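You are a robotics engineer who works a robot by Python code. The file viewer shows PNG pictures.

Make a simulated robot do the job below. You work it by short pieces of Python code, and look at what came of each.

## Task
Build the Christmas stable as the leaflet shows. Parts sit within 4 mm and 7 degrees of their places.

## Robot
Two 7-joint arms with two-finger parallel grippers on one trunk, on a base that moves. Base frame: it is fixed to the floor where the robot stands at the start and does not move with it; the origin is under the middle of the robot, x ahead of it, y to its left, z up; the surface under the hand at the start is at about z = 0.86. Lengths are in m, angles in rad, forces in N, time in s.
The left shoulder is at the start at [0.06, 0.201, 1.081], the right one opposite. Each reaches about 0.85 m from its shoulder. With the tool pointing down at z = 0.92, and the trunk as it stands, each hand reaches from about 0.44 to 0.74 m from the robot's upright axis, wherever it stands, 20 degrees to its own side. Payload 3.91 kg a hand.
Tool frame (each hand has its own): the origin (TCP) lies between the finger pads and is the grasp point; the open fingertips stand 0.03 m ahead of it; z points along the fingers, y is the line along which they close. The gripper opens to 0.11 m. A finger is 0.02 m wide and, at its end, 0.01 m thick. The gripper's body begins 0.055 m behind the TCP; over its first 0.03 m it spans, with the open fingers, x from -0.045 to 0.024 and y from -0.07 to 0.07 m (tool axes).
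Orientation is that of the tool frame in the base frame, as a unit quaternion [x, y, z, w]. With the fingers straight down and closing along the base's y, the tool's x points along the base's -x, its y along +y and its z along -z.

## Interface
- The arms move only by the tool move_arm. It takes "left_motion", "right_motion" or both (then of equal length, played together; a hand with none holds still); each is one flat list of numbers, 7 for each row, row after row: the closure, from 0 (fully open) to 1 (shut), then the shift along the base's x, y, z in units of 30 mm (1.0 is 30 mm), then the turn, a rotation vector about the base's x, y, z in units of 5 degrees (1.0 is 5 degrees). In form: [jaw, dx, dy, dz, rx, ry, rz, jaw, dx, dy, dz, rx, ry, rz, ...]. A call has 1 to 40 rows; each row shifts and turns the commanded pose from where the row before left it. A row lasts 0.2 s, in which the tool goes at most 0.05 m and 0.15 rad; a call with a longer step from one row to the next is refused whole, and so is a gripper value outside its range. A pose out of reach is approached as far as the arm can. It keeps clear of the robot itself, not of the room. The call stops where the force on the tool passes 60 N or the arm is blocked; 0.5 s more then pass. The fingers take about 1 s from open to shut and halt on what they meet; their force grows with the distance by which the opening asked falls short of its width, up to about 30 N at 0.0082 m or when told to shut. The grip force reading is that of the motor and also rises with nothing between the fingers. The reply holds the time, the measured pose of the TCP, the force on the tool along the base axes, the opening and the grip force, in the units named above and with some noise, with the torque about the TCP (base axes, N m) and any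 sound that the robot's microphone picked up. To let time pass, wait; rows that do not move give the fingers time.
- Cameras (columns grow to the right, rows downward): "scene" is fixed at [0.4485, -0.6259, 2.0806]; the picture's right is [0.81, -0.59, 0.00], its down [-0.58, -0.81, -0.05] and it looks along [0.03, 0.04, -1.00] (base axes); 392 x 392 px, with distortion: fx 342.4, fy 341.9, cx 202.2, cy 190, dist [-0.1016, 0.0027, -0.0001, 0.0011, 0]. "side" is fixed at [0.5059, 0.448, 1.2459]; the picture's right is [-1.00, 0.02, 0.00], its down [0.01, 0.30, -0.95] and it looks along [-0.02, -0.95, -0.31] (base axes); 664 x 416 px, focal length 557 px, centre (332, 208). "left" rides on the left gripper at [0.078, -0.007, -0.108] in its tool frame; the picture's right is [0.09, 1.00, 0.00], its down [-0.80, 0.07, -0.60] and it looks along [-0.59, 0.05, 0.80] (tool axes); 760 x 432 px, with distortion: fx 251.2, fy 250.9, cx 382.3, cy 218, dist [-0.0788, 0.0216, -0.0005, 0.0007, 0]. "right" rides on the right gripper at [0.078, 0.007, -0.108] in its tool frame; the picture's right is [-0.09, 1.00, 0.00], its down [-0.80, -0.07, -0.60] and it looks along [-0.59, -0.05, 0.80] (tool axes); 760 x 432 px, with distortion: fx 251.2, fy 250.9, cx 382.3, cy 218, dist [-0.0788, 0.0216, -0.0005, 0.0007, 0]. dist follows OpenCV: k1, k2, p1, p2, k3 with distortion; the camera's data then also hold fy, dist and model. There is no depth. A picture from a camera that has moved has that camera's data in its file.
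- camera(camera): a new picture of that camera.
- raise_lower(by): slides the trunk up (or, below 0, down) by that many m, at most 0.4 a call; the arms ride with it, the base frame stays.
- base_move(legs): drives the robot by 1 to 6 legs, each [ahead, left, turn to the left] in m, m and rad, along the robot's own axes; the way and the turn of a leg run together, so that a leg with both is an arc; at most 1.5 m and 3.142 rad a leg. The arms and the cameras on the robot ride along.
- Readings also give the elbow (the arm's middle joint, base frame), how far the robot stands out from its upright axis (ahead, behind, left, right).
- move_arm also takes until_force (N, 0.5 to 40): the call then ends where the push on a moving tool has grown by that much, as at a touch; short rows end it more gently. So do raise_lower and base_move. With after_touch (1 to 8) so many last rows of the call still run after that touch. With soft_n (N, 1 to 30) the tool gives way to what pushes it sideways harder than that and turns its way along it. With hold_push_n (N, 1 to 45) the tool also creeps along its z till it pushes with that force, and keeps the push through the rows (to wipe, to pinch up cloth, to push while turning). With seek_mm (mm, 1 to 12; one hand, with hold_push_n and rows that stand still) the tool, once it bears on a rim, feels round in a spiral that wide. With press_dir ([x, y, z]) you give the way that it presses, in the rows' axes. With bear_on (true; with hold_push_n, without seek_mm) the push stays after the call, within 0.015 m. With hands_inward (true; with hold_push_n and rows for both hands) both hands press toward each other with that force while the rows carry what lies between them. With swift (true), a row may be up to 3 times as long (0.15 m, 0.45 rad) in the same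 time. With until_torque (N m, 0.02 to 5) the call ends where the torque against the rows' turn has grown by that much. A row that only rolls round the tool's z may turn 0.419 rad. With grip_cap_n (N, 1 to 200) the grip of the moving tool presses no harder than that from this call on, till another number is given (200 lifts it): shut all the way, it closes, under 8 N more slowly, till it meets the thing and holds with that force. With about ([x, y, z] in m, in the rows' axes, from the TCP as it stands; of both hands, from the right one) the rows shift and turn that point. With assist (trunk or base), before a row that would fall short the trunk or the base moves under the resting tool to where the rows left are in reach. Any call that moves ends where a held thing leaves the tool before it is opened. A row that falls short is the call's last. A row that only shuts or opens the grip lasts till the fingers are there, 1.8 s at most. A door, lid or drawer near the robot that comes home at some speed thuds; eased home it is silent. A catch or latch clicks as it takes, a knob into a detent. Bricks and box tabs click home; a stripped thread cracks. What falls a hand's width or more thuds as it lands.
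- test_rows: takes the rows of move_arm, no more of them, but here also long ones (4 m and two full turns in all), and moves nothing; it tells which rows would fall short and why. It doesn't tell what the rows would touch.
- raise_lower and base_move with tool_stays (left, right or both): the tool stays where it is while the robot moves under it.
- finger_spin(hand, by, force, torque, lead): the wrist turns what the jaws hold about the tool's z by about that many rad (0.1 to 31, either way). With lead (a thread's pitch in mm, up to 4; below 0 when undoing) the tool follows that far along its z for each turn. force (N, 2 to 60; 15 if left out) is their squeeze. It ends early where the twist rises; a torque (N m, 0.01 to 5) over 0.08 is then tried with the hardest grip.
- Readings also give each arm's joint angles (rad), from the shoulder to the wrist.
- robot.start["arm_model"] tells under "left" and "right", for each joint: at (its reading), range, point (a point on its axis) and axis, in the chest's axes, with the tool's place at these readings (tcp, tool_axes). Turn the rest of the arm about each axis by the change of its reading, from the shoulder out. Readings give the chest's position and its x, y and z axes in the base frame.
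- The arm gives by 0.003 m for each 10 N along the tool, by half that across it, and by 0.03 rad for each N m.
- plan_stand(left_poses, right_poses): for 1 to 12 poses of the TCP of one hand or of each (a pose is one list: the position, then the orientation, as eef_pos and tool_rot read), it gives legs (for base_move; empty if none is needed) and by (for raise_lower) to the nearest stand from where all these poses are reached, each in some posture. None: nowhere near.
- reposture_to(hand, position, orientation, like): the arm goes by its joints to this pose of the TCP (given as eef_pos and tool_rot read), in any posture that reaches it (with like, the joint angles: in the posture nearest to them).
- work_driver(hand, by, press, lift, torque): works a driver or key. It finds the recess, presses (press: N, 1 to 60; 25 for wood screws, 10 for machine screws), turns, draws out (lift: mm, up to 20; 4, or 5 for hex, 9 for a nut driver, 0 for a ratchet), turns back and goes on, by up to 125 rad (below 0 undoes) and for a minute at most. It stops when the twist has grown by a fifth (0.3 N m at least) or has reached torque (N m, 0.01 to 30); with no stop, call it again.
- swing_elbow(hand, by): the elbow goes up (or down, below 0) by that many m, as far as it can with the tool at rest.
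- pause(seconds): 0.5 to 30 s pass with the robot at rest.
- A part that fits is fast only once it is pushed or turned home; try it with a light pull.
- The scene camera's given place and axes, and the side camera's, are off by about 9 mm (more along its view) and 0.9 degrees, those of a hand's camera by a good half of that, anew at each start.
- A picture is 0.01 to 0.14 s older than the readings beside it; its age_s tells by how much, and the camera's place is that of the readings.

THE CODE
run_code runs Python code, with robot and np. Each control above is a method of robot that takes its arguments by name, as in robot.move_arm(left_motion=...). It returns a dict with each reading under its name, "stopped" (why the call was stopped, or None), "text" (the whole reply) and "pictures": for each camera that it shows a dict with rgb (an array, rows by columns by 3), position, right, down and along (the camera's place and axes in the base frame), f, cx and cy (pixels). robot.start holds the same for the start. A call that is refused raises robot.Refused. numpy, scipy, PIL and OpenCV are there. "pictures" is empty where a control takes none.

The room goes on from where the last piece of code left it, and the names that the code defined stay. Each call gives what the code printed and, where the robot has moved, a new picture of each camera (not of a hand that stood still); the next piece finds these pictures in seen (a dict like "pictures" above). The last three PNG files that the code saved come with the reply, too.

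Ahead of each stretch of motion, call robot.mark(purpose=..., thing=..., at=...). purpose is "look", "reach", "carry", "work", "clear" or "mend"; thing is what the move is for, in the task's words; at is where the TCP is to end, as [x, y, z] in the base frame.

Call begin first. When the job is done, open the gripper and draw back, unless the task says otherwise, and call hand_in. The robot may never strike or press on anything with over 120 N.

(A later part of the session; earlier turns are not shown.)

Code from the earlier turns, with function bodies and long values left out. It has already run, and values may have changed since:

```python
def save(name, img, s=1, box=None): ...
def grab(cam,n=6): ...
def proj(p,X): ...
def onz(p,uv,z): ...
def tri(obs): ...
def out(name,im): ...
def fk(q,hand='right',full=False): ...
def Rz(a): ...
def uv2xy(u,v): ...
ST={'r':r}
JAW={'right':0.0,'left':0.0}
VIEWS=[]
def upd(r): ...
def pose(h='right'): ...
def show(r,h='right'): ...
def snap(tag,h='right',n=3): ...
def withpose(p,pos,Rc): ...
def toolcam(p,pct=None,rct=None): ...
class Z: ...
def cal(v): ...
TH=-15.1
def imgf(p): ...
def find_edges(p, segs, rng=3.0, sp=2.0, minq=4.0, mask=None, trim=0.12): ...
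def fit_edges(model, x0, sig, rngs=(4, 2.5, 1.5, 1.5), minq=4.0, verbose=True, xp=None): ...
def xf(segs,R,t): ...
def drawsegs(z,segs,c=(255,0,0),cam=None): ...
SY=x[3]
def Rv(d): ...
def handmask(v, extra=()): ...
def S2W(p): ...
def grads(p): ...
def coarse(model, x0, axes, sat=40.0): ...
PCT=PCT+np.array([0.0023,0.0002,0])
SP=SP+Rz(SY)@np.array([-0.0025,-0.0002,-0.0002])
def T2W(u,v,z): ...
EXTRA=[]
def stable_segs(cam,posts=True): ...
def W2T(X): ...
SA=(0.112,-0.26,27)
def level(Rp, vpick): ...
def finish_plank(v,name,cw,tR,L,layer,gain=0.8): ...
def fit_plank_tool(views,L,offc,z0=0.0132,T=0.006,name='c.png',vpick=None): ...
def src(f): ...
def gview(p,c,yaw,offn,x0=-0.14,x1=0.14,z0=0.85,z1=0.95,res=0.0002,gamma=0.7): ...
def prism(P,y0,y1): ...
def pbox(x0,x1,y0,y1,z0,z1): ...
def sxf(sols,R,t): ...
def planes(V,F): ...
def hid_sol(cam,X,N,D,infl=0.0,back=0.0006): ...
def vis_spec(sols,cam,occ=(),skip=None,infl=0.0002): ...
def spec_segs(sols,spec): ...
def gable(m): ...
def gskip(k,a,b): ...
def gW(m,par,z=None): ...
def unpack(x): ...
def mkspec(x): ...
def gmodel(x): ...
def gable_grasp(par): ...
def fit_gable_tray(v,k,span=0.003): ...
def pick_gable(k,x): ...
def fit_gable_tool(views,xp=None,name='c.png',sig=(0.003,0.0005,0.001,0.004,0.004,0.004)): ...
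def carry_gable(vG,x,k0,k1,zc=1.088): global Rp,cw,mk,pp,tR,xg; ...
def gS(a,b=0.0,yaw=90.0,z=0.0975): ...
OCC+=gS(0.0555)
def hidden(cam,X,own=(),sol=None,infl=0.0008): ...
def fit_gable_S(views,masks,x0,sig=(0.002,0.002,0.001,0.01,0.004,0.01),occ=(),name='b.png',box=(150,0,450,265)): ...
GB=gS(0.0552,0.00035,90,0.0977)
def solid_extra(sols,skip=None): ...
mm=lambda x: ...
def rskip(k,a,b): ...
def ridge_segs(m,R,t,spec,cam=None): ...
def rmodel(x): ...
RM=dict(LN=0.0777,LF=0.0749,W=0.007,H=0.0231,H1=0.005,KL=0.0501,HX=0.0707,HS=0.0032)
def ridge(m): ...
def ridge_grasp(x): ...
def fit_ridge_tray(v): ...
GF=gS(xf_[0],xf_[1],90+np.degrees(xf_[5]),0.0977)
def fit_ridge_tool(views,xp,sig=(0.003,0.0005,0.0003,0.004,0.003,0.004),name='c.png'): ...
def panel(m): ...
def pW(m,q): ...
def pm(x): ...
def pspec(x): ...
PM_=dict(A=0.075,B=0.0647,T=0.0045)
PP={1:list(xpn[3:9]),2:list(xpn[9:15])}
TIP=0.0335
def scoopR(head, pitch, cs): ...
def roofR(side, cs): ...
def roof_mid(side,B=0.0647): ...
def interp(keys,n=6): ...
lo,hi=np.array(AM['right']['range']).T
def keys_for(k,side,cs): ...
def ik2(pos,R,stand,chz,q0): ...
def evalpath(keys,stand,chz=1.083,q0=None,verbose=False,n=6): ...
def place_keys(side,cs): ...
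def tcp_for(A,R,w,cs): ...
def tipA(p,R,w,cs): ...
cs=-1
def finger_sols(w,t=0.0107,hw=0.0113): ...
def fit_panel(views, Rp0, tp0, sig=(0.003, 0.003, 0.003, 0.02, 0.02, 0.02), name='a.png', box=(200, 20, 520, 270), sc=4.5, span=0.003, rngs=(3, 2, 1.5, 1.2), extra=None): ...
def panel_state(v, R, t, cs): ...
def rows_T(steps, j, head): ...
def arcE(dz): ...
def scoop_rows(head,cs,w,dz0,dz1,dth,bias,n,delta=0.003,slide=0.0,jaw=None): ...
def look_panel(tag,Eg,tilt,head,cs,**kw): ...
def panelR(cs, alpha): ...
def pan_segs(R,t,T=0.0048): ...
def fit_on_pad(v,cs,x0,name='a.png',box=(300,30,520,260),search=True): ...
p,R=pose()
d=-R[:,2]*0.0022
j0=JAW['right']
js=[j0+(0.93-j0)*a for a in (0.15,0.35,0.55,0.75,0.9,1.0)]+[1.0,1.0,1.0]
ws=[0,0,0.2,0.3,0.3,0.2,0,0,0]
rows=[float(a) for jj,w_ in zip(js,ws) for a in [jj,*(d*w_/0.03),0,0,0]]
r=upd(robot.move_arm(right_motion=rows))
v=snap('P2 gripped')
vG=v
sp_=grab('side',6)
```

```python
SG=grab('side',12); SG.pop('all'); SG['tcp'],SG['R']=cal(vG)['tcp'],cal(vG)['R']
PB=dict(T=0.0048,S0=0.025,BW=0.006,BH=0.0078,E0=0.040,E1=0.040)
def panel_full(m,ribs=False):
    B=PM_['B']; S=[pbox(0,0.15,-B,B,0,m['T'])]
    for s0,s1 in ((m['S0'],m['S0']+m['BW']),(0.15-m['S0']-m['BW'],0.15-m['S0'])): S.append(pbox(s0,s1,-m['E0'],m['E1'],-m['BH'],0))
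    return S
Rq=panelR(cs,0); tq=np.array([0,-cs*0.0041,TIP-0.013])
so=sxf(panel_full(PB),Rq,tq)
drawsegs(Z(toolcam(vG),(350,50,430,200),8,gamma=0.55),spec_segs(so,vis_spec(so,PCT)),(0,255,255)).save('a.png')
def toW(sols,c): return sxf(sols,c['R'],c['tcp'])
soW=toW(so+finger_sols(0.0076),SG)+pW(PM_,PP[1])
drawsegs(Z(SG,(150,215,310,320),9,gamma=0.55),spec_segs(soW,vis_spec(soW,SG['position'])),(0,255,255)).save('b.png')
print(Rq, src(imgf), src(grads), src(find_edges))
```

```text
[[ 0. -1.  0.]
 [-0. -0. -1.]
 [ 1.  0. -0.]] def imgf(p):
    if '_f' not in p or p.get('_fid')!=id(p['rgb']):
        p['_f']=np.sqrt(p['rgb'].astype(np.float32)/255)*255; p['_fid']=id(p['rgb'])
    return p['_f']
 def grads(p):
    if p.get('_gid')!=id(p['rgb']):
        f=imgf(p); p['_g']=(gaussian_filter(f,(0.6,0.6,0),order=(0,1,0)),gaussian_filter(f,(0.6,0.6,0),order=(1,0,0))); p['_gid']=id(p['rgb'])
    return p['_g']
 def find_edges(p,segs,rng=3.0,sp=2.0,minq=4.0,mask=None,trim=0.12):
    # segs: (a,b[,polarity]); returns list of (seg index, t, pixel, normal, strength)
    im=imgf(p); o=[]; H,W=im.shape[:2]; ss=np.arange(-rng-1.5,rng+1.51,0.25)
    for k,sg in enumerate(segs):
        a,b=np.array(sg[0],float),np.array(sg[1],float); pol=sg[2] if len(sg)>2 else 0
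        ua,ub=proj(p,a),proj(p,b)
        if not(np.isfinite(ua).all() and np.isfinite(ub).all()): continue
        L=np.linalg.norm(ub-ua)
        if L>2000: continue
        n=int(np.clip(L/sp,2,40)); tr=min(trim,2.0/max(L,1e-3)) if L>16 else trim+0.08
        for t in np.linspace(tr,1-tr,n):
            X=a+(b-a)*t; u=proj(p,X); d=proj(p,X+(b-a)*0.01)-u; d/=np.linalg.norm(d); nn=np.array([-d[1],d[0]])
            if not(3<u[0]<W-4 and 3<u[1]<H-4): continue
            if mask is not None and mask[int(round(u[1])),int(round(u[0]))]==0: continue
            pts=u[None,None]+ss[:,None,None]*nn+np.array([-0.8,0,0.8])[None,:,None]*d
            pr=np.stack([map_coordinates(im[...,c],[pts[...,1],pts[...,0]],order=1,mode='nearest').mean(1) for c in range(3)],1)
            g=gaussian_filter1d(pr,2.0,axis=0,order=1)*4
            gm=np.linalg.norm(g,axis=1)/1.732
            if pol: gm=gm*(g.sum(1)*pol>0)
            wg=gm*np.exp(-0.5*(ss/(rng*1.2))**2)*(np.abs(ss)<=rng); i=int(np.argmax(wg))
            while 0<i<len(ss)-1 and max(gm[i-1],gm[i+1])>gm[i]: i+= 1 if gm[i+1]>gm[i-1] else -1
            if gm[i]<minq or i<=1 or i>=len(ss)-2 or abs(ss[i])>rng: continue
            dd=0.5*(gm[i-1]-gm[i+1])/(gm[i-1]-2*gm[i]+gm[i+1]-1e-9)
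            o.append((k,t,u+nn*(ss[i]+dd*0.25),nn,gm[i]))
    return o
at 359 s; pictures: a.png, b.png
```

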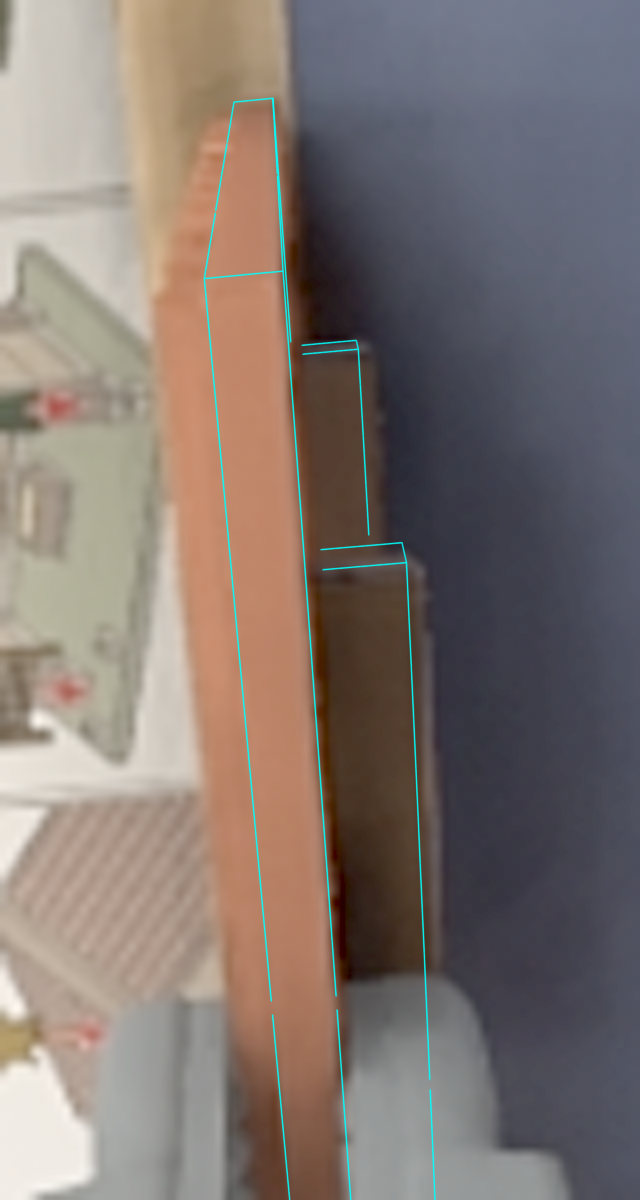

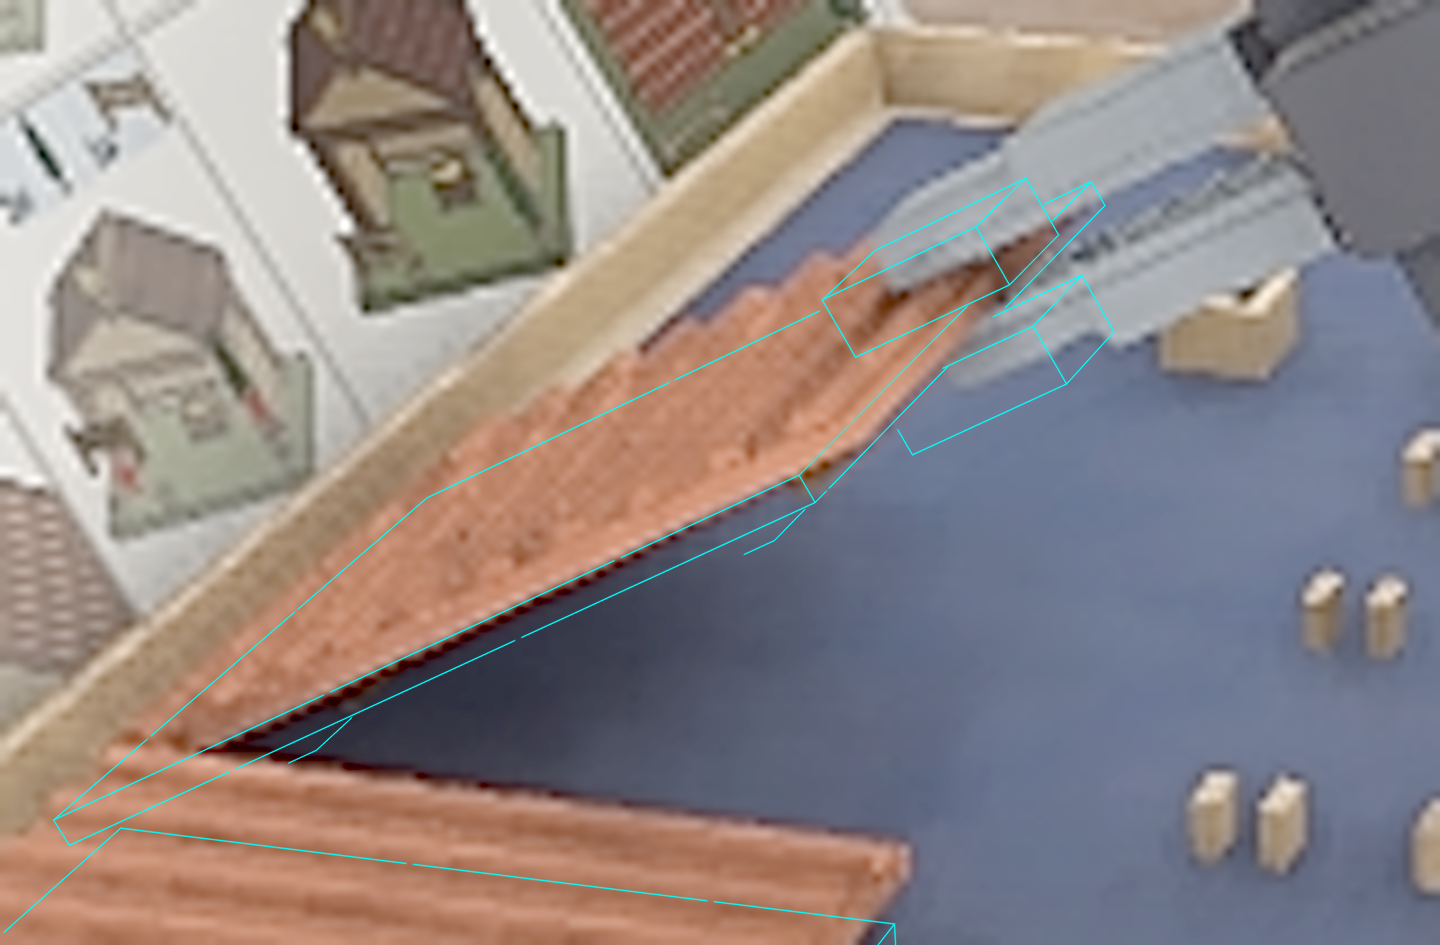

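```python
RIDGE=sxf(ridge(RM),np.eye(3),np.array([-0.0002,0.0001,0.1615])); OCC[:]=GB+GF+RIDGE
EXTRA.append(solid_extra(RIDGE,rskip))
RS=Rz(SY)
def sidecam(p,x): 
    return withpose(p,p['position']+x[:3],np.array([p['right'],p['down'],p['along']])@Rv(x[3:6]).T)
imgf(SG); grads(SG)
camS_=RS.T@(SG['position']-SP)
segS=xf(stable_segs(camS_),RS,SP)
so1=pW(dict(A=0.075,B=0.0647,T=0.0042),PP[1]); seg1=spec_segs(so1,vis_spec(so1,SG['position']))
# hand-picked start: near right corner of the flat panel and the back gable's apex
print(proj(SG,so1[0][0]),proj(SG,S2W(np.array([0.0552,0.0075,0.176]))),proj(SG,S2W(np.array([0.0795,0.1498,-0.015]))))
ms=np.full((416,664),255,np.uint8); ms[:, 352:]=0; ms[176:262,272:]=0; ms[200:303,165:270]=0
mm=lambda x:[(sidecam(SG,x),segS+seg1,ms)]
g=np.arange(-0.02,0.0201,0.001); rt=np.array(SG['right']); dn=np.array(SG['down'])
x0=coarse(mm,np.zeros(6),[(np.r_[0,0,0,rt],g),(np.r_[0,0,0,dn],g)]); print(x0)
Z1=drawsegs(Z(sidecam(SG,x0),(260,85,380,200),8,gamma=0.7),segS).save('a.png')
Z1=drawsegs(Z(sidecam(SG,x0),(80,280,280,390),7,gamma=0.7),seg1,(0,255,255)).save('b.png')
```

```text
[[163.224  309.3716]
 [ 96.5843 369.502 ]
 [ 96.1108 366.3859]
 [162.9435 306.7064]
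 [249.0453 320.1165]
 [198.4653 385.4939]
 [198.1821 382.2636]
 [248.9003 317.3666]] [294.3052 105.6495] [270.7568 192.5697]
[ 0.      0.      0.      0.012  -0.0012  0.0029]
at 359 s; pictures: a.png, b.png
```

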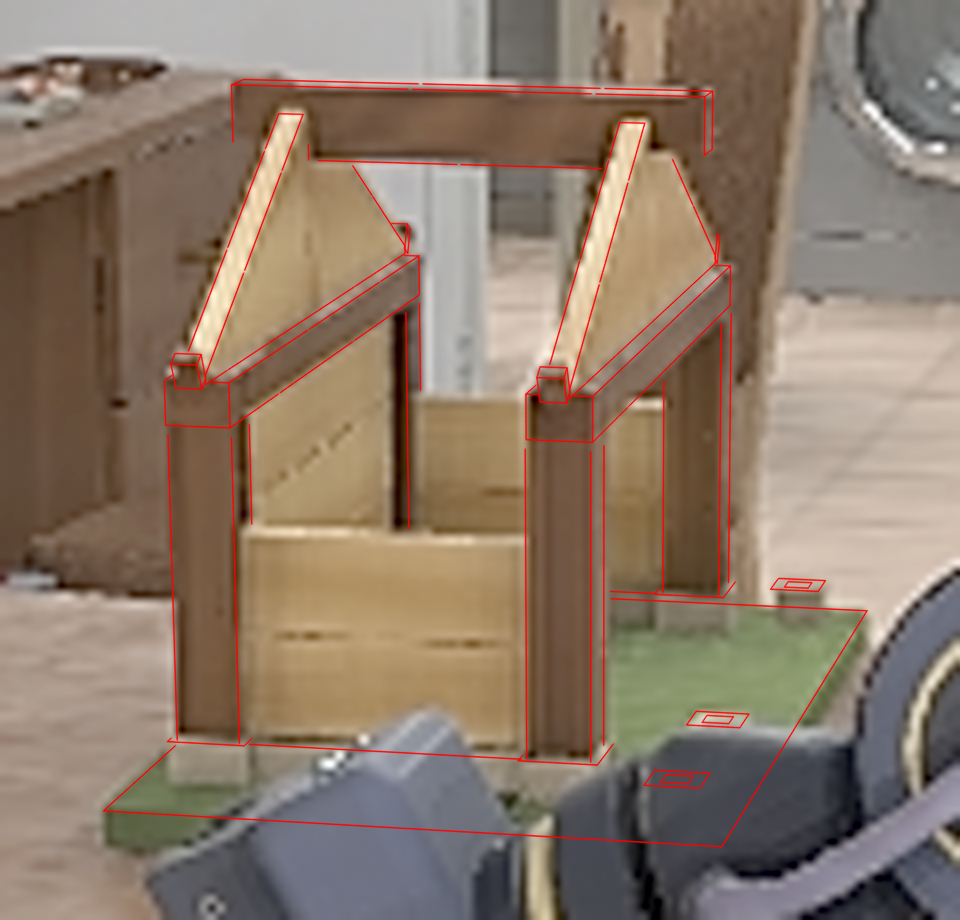

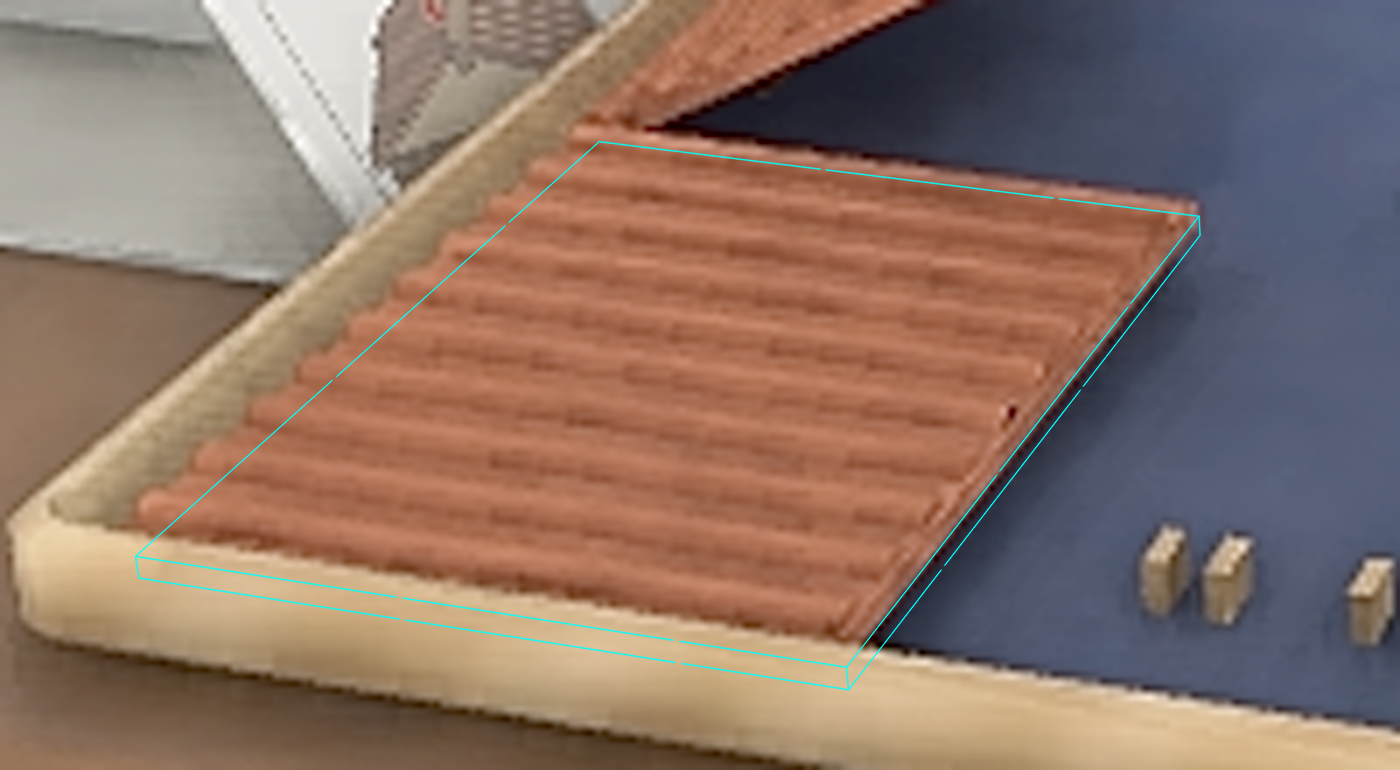

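```python
V1=so1[0][0]
seg1=[(V1[4],V1[5],0),(V1[7],V1[6],0),(V1[3]+[0,0,0.002],V1[2]+[0,0,0.002],0)]
ms=np.full((416,664),255,np.uint8); ms[:, 366:]=0; ms[172:262,272:]=0
mm=lambda x:[(sidecam(SG,x),segS+seg1,ms)]
x0b=coarse(mm,x0,[(np.r_[dn*1.0,-rt/1.43],np.arange(-0.012,0.0121,0.001)),(np.r_[rt*1.0,dn/1.43],np.arange(-0.012,0.0121,0.001))]); print(x0b)
xs,sd=fit_edges(mm,x0b,[0.009,0.012,0.009,0.015,0.015,0.015],rngs=(2,1.5,1.2),minq=3,xp=np.zeros(6)); print(xs,sd)
SC=sidecam(SG,xs)
drawsegs(Z(SC,(260,85,380,200),8,gamma=0.7),segS).save('a.png')
PB=dict(T=0.0042,S0=0.025,BW=0.006,BH=0.0085,E0=0.0395,E1=0.0395)
so=sxf(panel_full(PB),Rq,tq); soW=toW(so+finger_sols(0.0076),SG)+pW(PM_,PP[1])
drawsegs(Z(SC,(150,215,310,330),9,gamma=0.55),spec_segs(soW,vis_spec(soW,SG['position'])),(0,255,255)).save('b.png')
```

```text
[-0.      0.     -0.      0.012  -0.0012  0.0029]
n 536 med 0.23 in 0.88
[ 0.0006 -0.0027 -0.003   0.0104 -0.0021  0.0026] [0.0011 0.0016 0.0016 0.0011 0.0015 0.0007]
at 359 s; pictures: a.png, b.png
```

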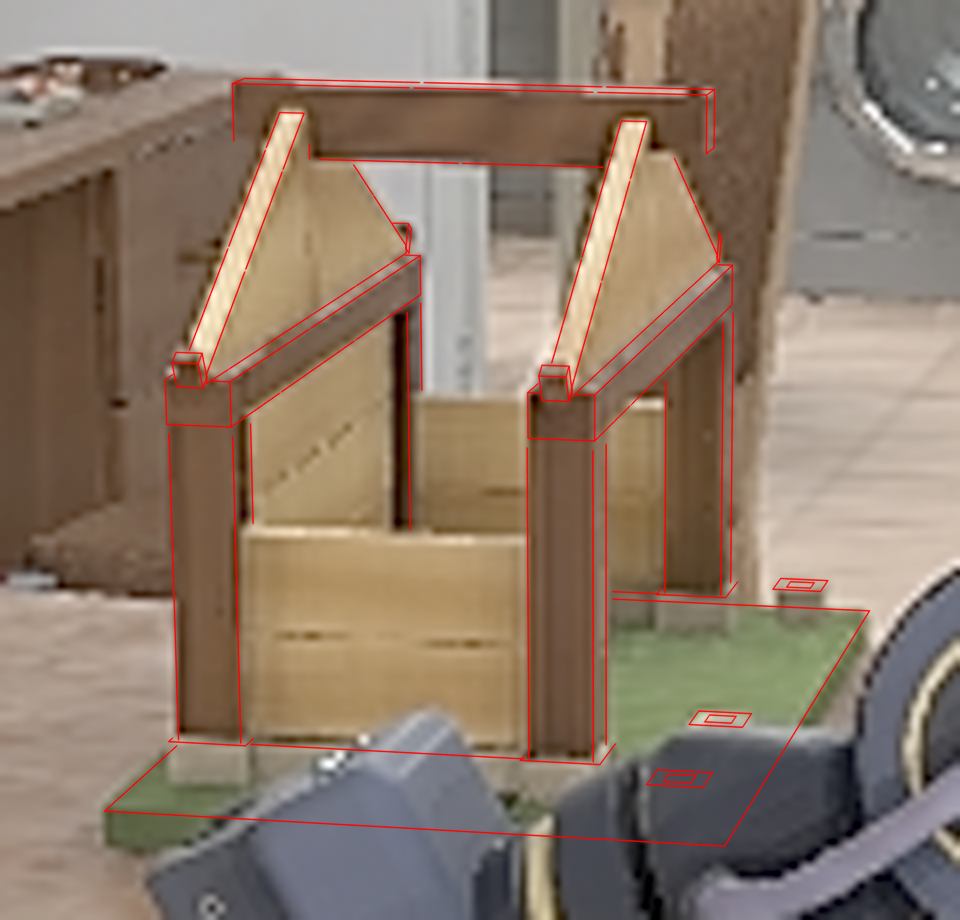

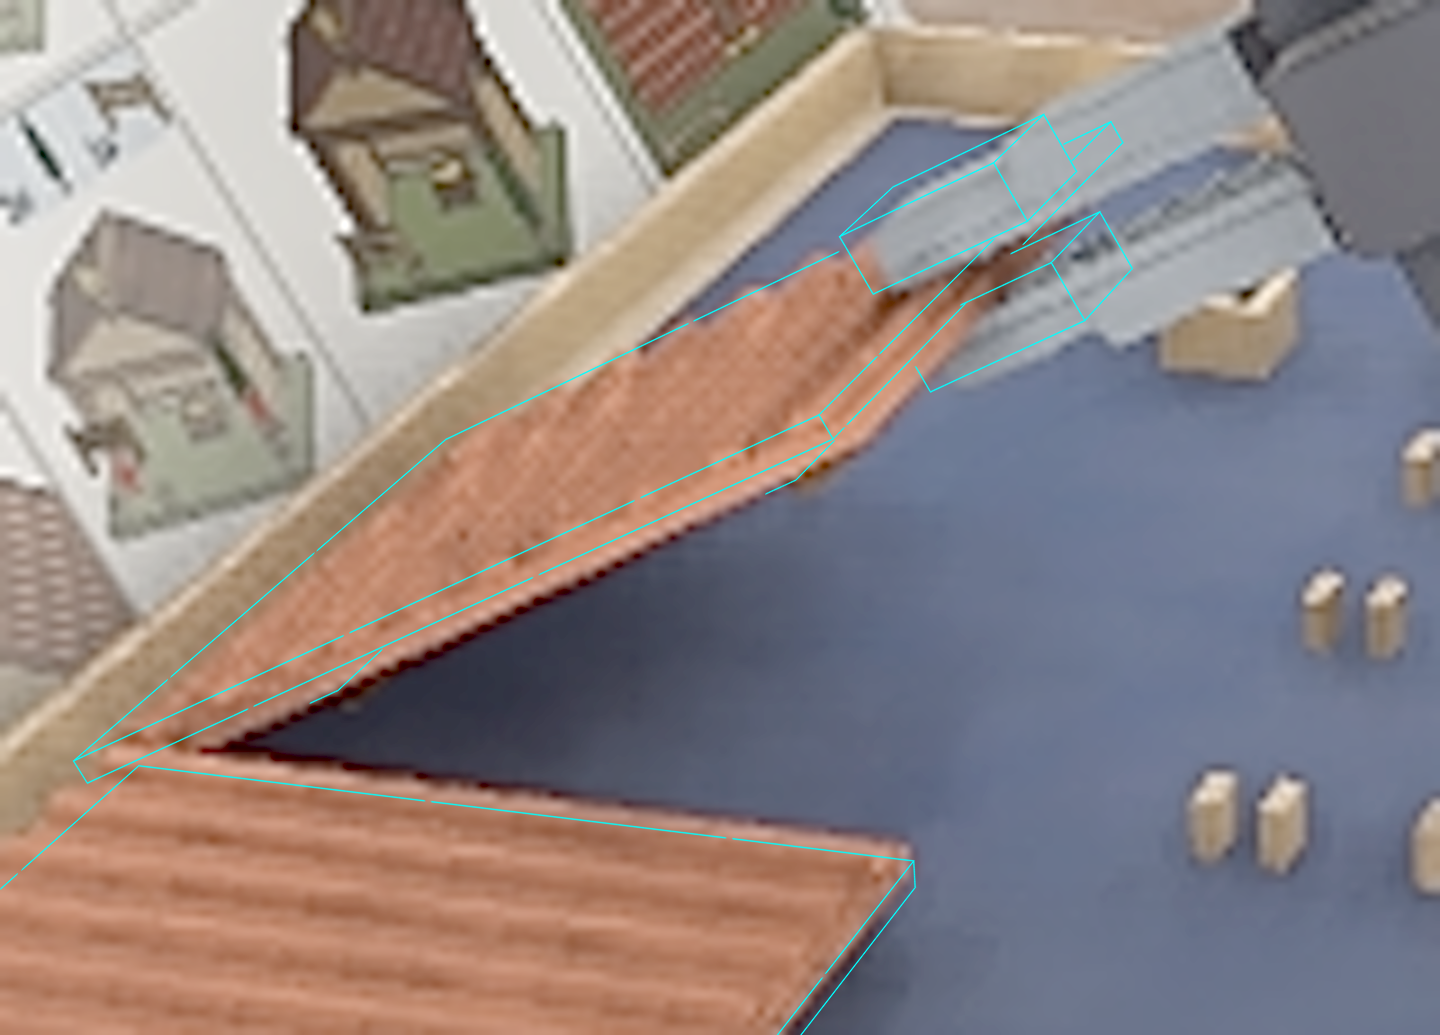

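```python
def held_segs(m,R,t,spec): return spec_segs(sxf(panel_full(m),R,t),spec)
def pskip(k,a,b): return k==0 and (a in(2,3,6,7) and b in(2,3,6,7))   # top edges merge with the ribs
def fit_held(views,cs,ov,x0=None,name='a.png',free=False,sig_ov=0.0003):
    m_=handmask(views[0]); 
    for q in views: imgf(q); grads(q)
    def un(x):
        m=dict(PB); m.update(BH=x[6],E0=x[7],E1=x[7],S0=x[8],BW=x[9])
        return m,panelR(cs,0)@Rv(x[3:6]),np.array([x[0],-cs*x[1],TIP-x[2]])
    xp=np.array([0,0.0041,ov,0,0,0,PB['BH'],PB['E0'],PB['S0'],PB['BW']]) if x0 is None else np.array(x0)
    m,R,t=un(xp); sp=vis_spec(sxf(panel_full(m),R,t),PCT,skip=pskip)
    def mm(x):
        m,R,t=un(x); S=held_segs(m,R,t,sp)
        S+=xf([(np.array([0.0075,y0,m['T']+0.0039]),np.array([0.0075,y0+0.03,m['T']+0.0039]),0) for y0 in(-0.06,-0.03,0,0.03)],R,t)
        return [(toolcam(q),S,m_) for q in views]
    x=coarse(mm,xp,[(0,np.arange(-0.002,0.0021,0.0005)),(1,[-0.0005,0,0.0005]),(4,np.arange(-0.02,0.0401,0.004))])
    f=1 if free else 0.02
    x,sd=fit_edges(mm,x,[0.002,0.0007,sig_ov,0.01,0.02,0.01,0.001*f,0.002*f,0.001*f,0.001*f],rngs=(2,1.5,1.2),minq=2.5,xp=xp)
    print('side %.2f y %.2f ov %.2f'%tuple(x[:3]*1000),'rot',np.round(np.degrees(x[3:6]),2),'BH,E,S0,BW',np.round(x[6:]*1000,2),'sd',np.round(sd*1000,2))
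    out(name,np.hstack([drawsegs(Z(toolcam(q),(355,50,425,255),6,gamma=0.55),mm(x)[0][1],(0,255,255)).im for q in views]))
    return un(x)+(x,)
m,Rq,tq,xh=fit_held([vG],cs,0.0125,free=True)
w=0.0082; c=SG
def side_model(x):
    t=tq+np.array([0,0,-(x[2]-0.0125)]); B=PM_['B']
    P=xf([(np.array([0,y0,0]),np.array([0,y0+0.02,0]),0) for y0 in(0.02,0.04)]+[(np.array([x0,B,0]),np.array([x0+0.04,B,0]),0) for x0 in(0.0,0.035,0.07)],Rq,t)
    xs_=-0.0105; up=cs; F=[]
    F+=[(np.array([xs_,up*w/2,TIP]),np.array([xs_,up*(w/2+0.008),TIP]),0),(np.array([xs_,up*w/2,TIP]),np.array([xs_,up*w/2,0.022]),0)]
    F+=[(np.array([xs_,-up*(w/2+x[3]),0.029]),np.array([xs_,-up*(w/2+x[3]),0.005]),0)]
    return [(sidecam(SC,np.r_[0,0,0,rt*x[0]+dn*x[1]]),xf(P+F,c['R'],c['tcp']),None)]
x0_=coarse(side_model,[0,0,0.0125,0.010],[(0,np.arange(-0.006,0.0061,0.0005)),(1,np.arange(-0.008,0.0081,0.0005))])
xs2,sd=fit_edges(side_model,x0_,[0.003,0.003,0.003,0.0006],rngs=(1.5,1.2,1.2),minq=3); print(xs2,sd)
cam_,sg,_=side_model(xs2)[0]; drawsegs(Z(cam_,(220,225,290,285),16,gamma=0.55),sg,(0,255,255)).save('b.png')
```

```text
n 158 med 0.30 in 0.80
side -0.42 y 3.97 ov 12.70 rot [ 0.06  0.14 -0.18] BH,E,S0,BW [ 9.45 39.9  24.45  4.81] sd [0.16 0.14 0.3  2.91 1.08 2.03 0.12 0.22 0.61 0.6 ]
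n 54 med 0.10 in 0.94
[ 0.0018 -0.0047  0.0126  0.0098] [0.0003 0.0006 0.001  0.0003]
at 359 s; pictures: a.png, b.png
```

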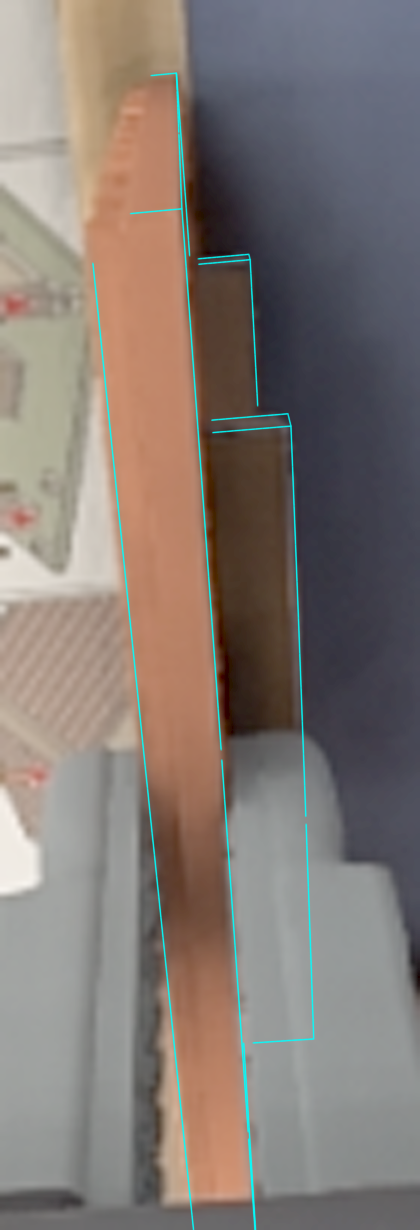

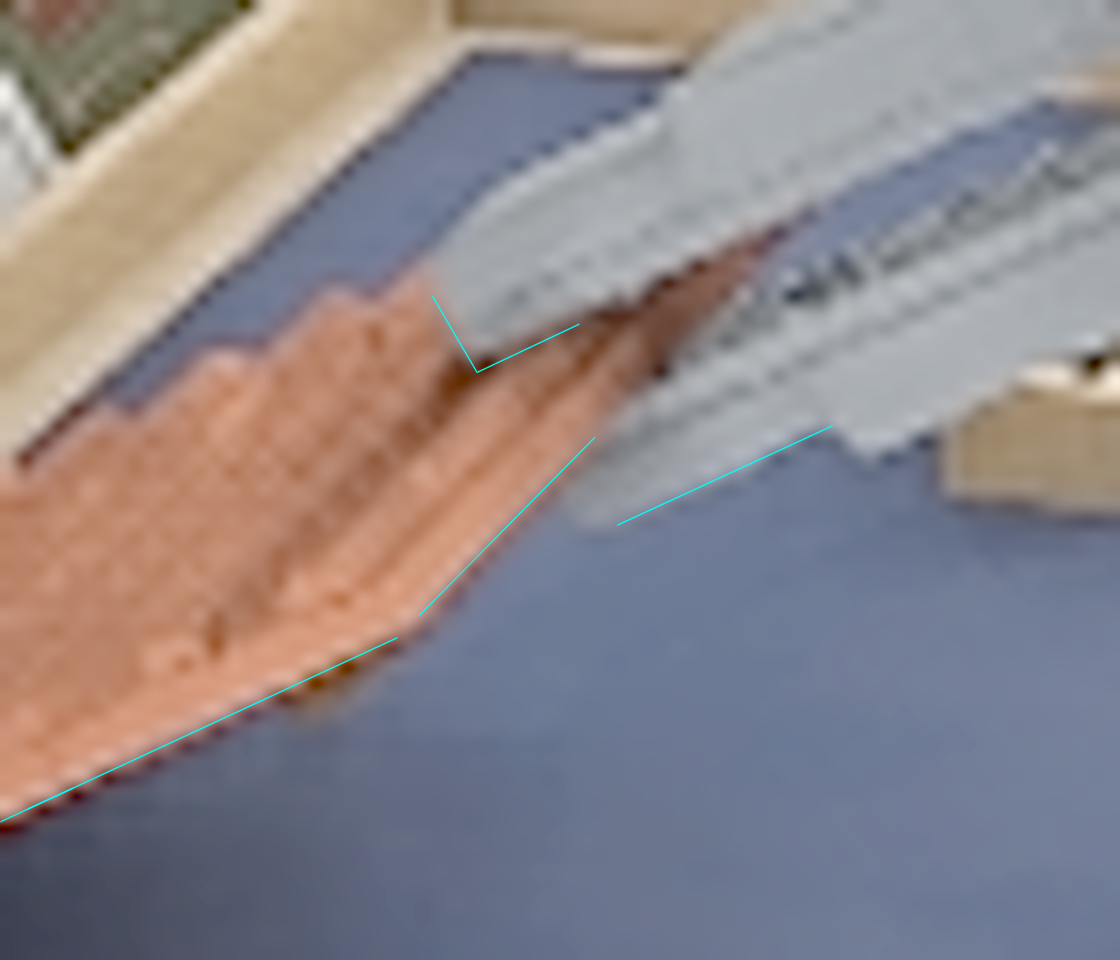

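```python
PB.update(BH=0.008,E0=0.04,E1=0.04,S0=0.025,BW=0.005)
def roof_target(side,cs,lift=0.0,up=0.001,pp=None,Rp=None):
    m,e,n=roof_mid(side); tR=np.c_[[1.,0,0],np.cross(n,[1.,0,0]),n]
    tp=m+np.array([-0.075+0.0001,0,0])-e*up+np.array([0,0,lift])
    pp=np.array([0,-cs*0.004,TIP-0.0126]) if pp is None else pp; Rp=panelR(cs,0) if Rp is None else Rp
    Rn=tR@Rp.T; return S2W(tp-Rn@pp),RS@Rn,tp,tR
def evalseq(seq,q0,n=6,verbose=False):
    # seq: list of (stand, keys); between two entries the base drives with the arm fixed
    q=np.array(q0); Q=[]; err=0
    for stand,keys in seq:
        st=(*uv2xy(*stand[:2]),stand[2]+TH); Rc=Rz(st[2]); pl,Rl=fk(q); start=(Rc@pl+np.array([st[0],st[1],1.083]),Rc@Rl)
        if verbose: print('start',W2T(start[0]))
        for p,R in interp([start]+keys,n):
            q,e=ik2(p,R,st,1.083,q); Q.append(q); err=max(err,e)
    Q=np.array(Q); return err,np.minimum(Q-lo,hi-Q).min(0),np.abs(np.diff(Q,axis=0)).max(),Q
qn=ST['r']['right_joint angles']
for SR in [(-0.02,-0.5,27),(-0.06,-0.5,27),(-0.02,-0.5,40),(0.03,-0.42,0),(0.0,-0.45,10)]:
    for side in(-1,1):
        Wp,Rw_,_,_=roof_target(side,-1)
        seq=[(SA,[(T2W(0.62,-0.16,1.1),scoopR(TH,20,-1))]),(SR,[(Wp+[0,0,0.08],Rw_),(Wp,Rw_)])]
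        err,mar,jump,Q=evalseq(seq,qn,n=8)
        print(SR,side,'err %.4f'%err,'mar',np.round(mar,2),'jump %.2f'%jump,'q6 min %.2f'%np.abs(Q[:,5]).min(),np.round(Q[-1],2))
sc=robot.camera(camera='scene')['pictures']['scene']
for nm,px,z in (('table corner',(160,322),0.75),('table edge',(0,364),0.75),('leg foot',(62,335),0.0),('leg foot2',(162,298),0.0),('chair post',(248,369),1.0),('chair post2',(236,347),1.0)):
    print(nm,W2T(onz(sc,np.array([px],float),z)[0]))
```

```text
(-0.02, -0.5, 27) -1 err 0.0005 mar [0.36 0.35 0.54 0.29 0.05 1.03 1.74] jump 2.00 q6 min 0.39 [ 1.87  1.71  1.97  1.79 -2.46  0.39 -0.65]
(-0.02, -0.5, 27) 1 err 0.0050 mar [0.65 0.05 0.4  0.35 0.05 0.85 1.35] jump 1.26 q6 min 0.67 [ 1.58  2.01  2.1   2.03 -2.81  0.79 -1.62]
(-0.06, -0.5, 27) -1 err 0.0005 mar [0.45 0.39 0.58 0.34 0.05 1.03 1.73] jump 1.87 q6 min 0.36 [ 1.76  1.67  1.97  1.65 -2.47  0.36 -0.65]
(-0.06, -0.5, 27) 1 err 0.0061 mar [0.74 0.05 0.33 0.4  0.05 0.91 1.28] jump 1.21 q6 min 0.67 [ 1.46  2.01  2.17  1.89 -2.81  0.75 -1.69]
(-0.02, -0.5, 40) -1 err 0.0104 mar [1.21 0.05 1.22 0.14 0.05 0.99 1.78] jump 0.59 q6 min 0.14 [-0.84 -1.42 -1.35  1.78 -2.81  0.14  0.05]
(-0.02, -0.5, 40) 1 err 0.0004 mar [0.26 0.12 0.42 0.21 0.05 0.92 1.5 ] jump 2.36 q6 min 0.67 [ 1.96  1.94  2.09  2.09 -2.78  0.7  -1.5 ]
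(0.03, -0.42, 0) -1 err 0.0005 mar [0.86 0.5  0.85 0.47 0.05 1.03 1.74] jump 1.09 q6 min 0.22 [ 1.39  1.56  1.71  1.6  -2.39  0.23 -0.6 ]
(0.03, -0.42, 0) 1 err 0.0096 mar [1.05 0.14 0.61 0.48 0.05 0.95 1.48] jump 1.39 q6 min 0.66 [ 1.2   1.92  1.88  1.88 -2.81  0.66 -1.53]
(0.0, -0.45, 10) -1 err 0.0007 mar [0.7  0.44 0.73 0.42 0.05 1.03 1.73] jump 1.34 q6 min 0.30 [ 1.54  1.62  1.83  1.65 -2.42  0.31 -0.64]
(0.0, -0.45, 10) 1 err 0.0087 mar [0.94 0.05 0.54 0.45 0.05 0.93 1.35] jump 1.21 q6 min 0.67 [ 1.29  2.01  2.03  1.91 -2.81  0.73 -1.65]
table corner [ 0.2858 -0.8439  0.75  ]
table edge [-0.4023 -0.7945  0.75  ]
leg foot [-0.4954 -0.9184  0.    ]
leg foot2 [ 0.1749 -0.9116  0.    ]
chair post [ 0.5503 -1.0176  1.    ]
chair post2 [ 0.5399 -0.9365  1.    ]
at 359 s; pictures: none, as the robot has not moved
```

```python
Z(sc,(150,280,300,392),8,gamma=0.7).save('a.png')
Z(SC,(320,60,470,200),8,gamma=0.7).save('b.png')
save('c.png',VIEWS[98]['rgb'],2.5,(0,0,400,260))
```

```text
at 359 s; pictures: a.png, b.png, c.png
```

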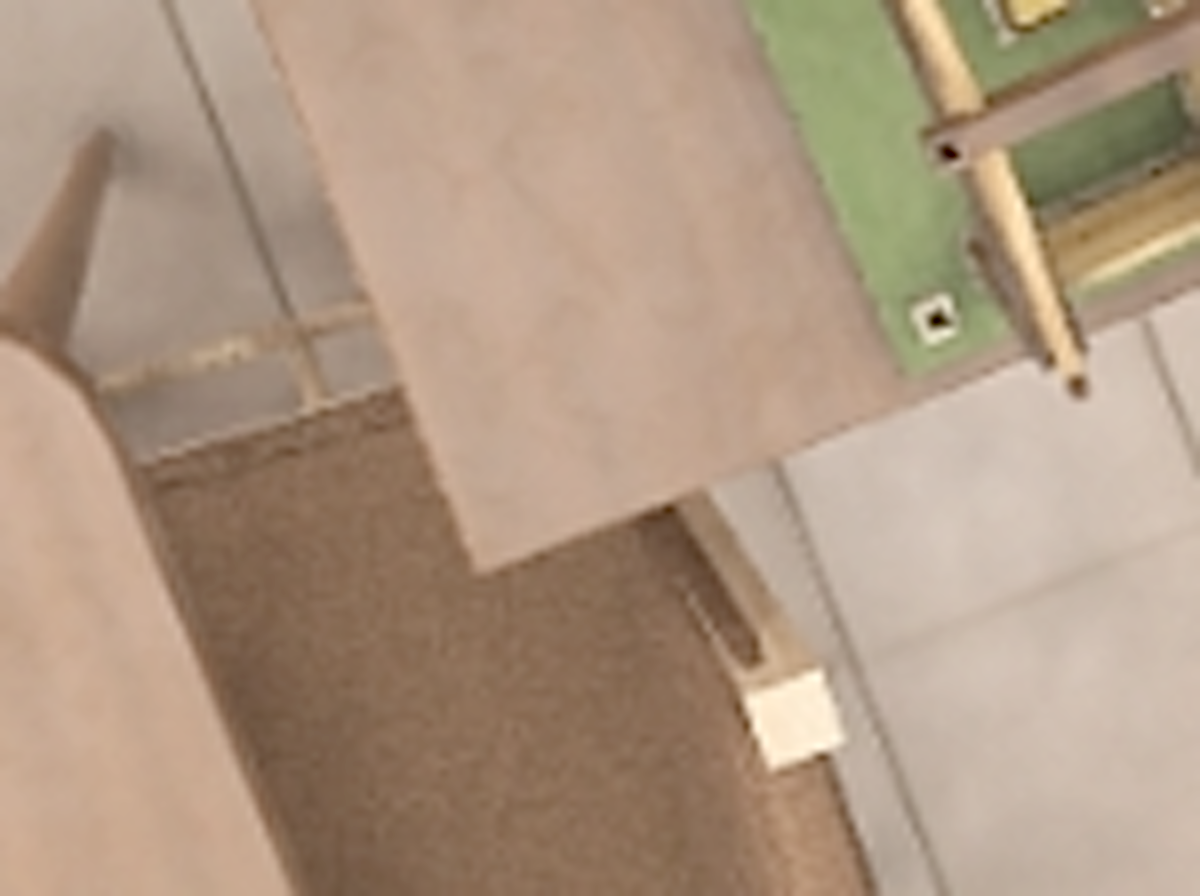

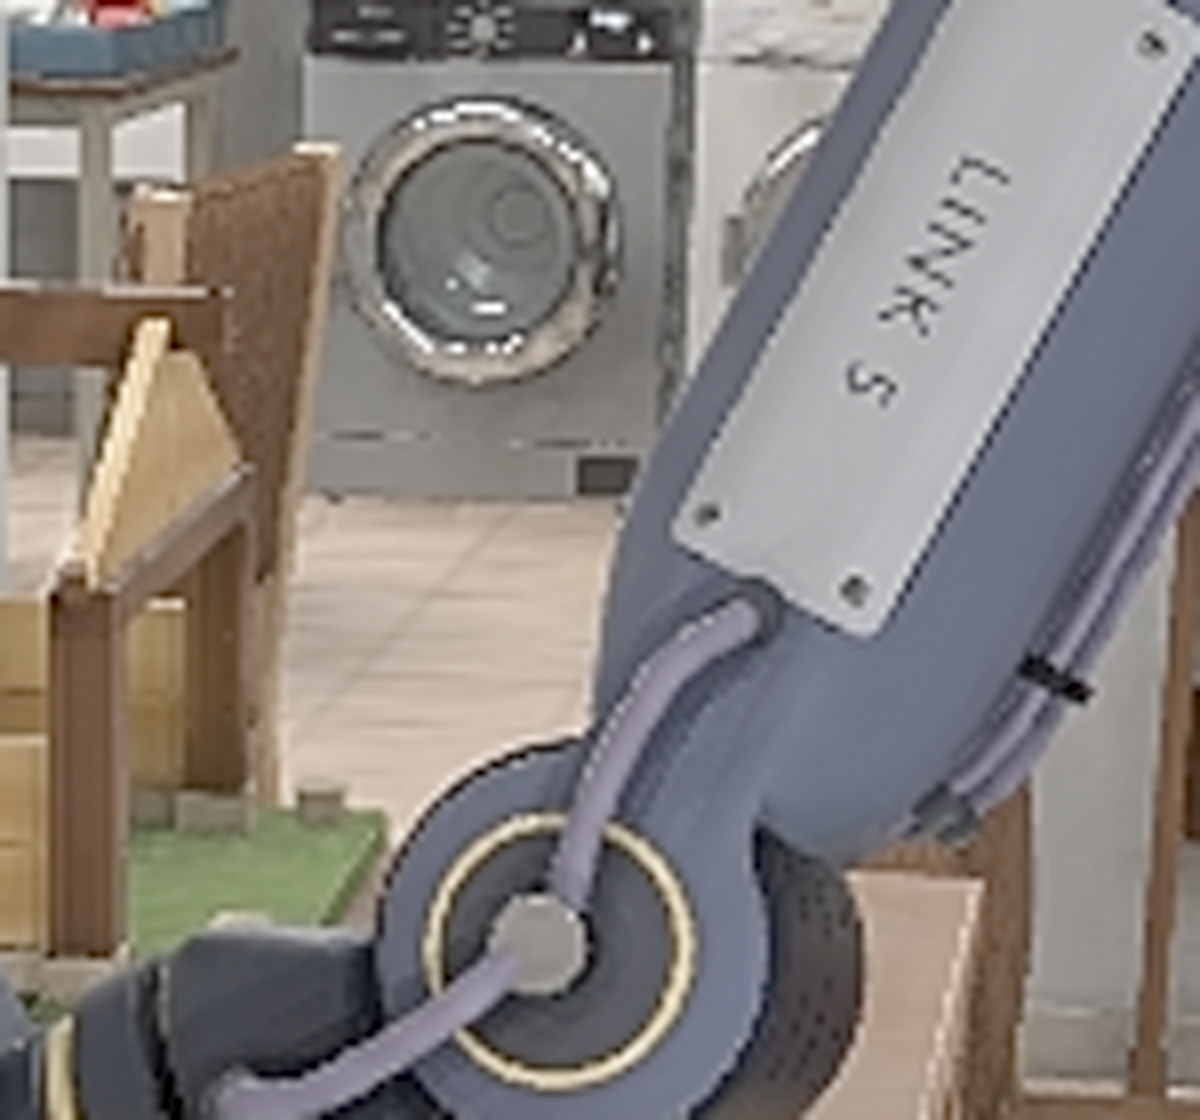

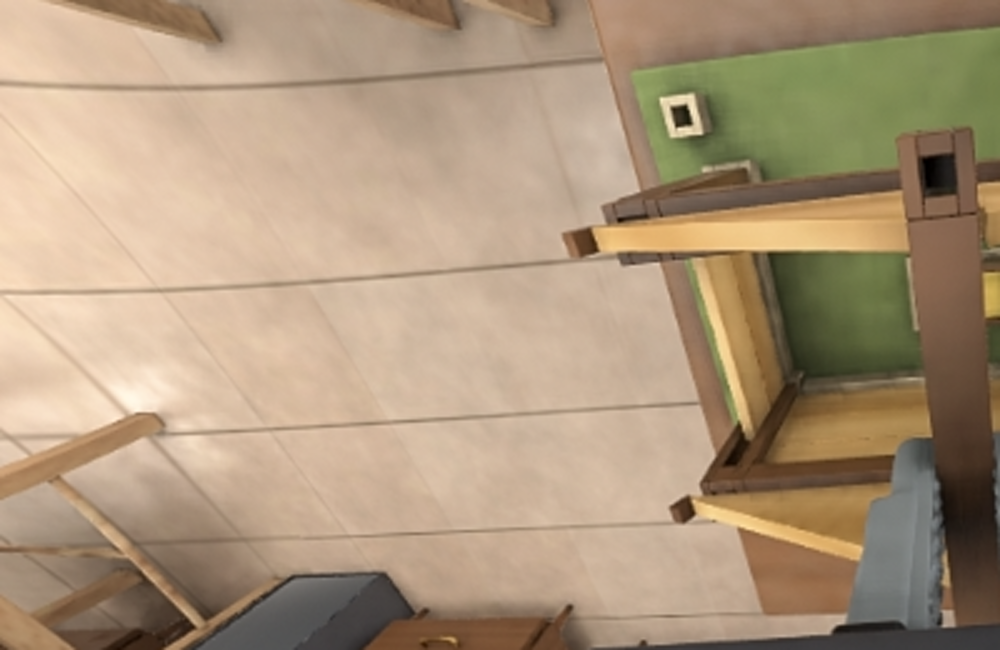

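```python
X,res=tri([(sc,(248.9,369.5)),(SC,(340.1,83.9))]); print(X,W2T(X),res,'in S',RS.T@(X-SP))
print('scene offset check: ridge hole',proj(sc,S2W(np.array([-0.0707,0,0.1846]))),'seen at',(150+948/8-0.5,280+152/8-0.5))
for side,cs_ in((-1,-1),(1,-1),(-1,1),(1,1)):
    Wp,Rw_,_,_=roof_target(side,cs_); print(side,cs_,'tcp',W2T(Wp),'cam',W2T(Wp+Rw_@PCT),'wrist',W2T(Wp-Rw_[:,2]*0.205))
```

```text
[ 0.37   -1.0772  1.1012] [ 0.6379 -0.9436  1.1012] [array([ 23.2, -18.5]), array([31.1, -5.1])] in S [-0.1169 -0.1296  0.2155]
scene offset check: ridge hole [267.5933 301.0014] seen at (268.0, 298.5)
-1 -1 tcp [ 0.6565 -0.8814  1.034 ] cam [ 0.5451 -0.9565  0.9915] wrist [ 0.4517 -0.8894  1.034 ]
1 -1 tcp [ 0.6512 -0.7453  1.034 ] cam [ 0.5399 -0.8245  1.0689] wrist [ 0.4463 -0.7533  1.034 ]
-1 1 tcp [ 0.6565 -0.8814  1.034 ] cam [ 0.5395 -0.8152  1.0766] wrist [ 0.4517 -0.8894  1.034 ]
1 1 tcp [ 0.6512 -0.7453  1.034 ] cam [ 0.534  -0.675   0.9992] wrist [ 0.4463 -0.7533  1.034 ]
at 359 s; pictures: none, as the robot has not moved
```

```python
s0=robot.start['pictures']['side']; s0c=sidecam(s0,xs)
z=Z(s0c,(380,90,560,330),4.5,gamma=0.7)
for zz in (0.8,0.85,0.9,0.95,1.0):
    X=onz(sc,np.array([[248.9,372.0]]),zz)[0]; print(zz,W2T(X),proj(s0c,X)); z.line([X,X+[0.003,0,0]],(255,0,0))
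z.save('a.png')
```

```text
0.8 [ 0.5409 -1.128   0.8   ] [410.3767 172.816 ]
0.85 [ 0.543 -1.103  0.85 ] [409.4553 158.9034]
0.9 [ 0.5452 -1.078   0.9   ] [408.4912 144.3482]
0.95 [ 0.5474 -1.053   0.95  ] [407.4816 129.1046]
1.0 [ 0.5495 -1.0279  1.    ] [406.4231 113.1226]
at 359 s; pictures: a.png
```

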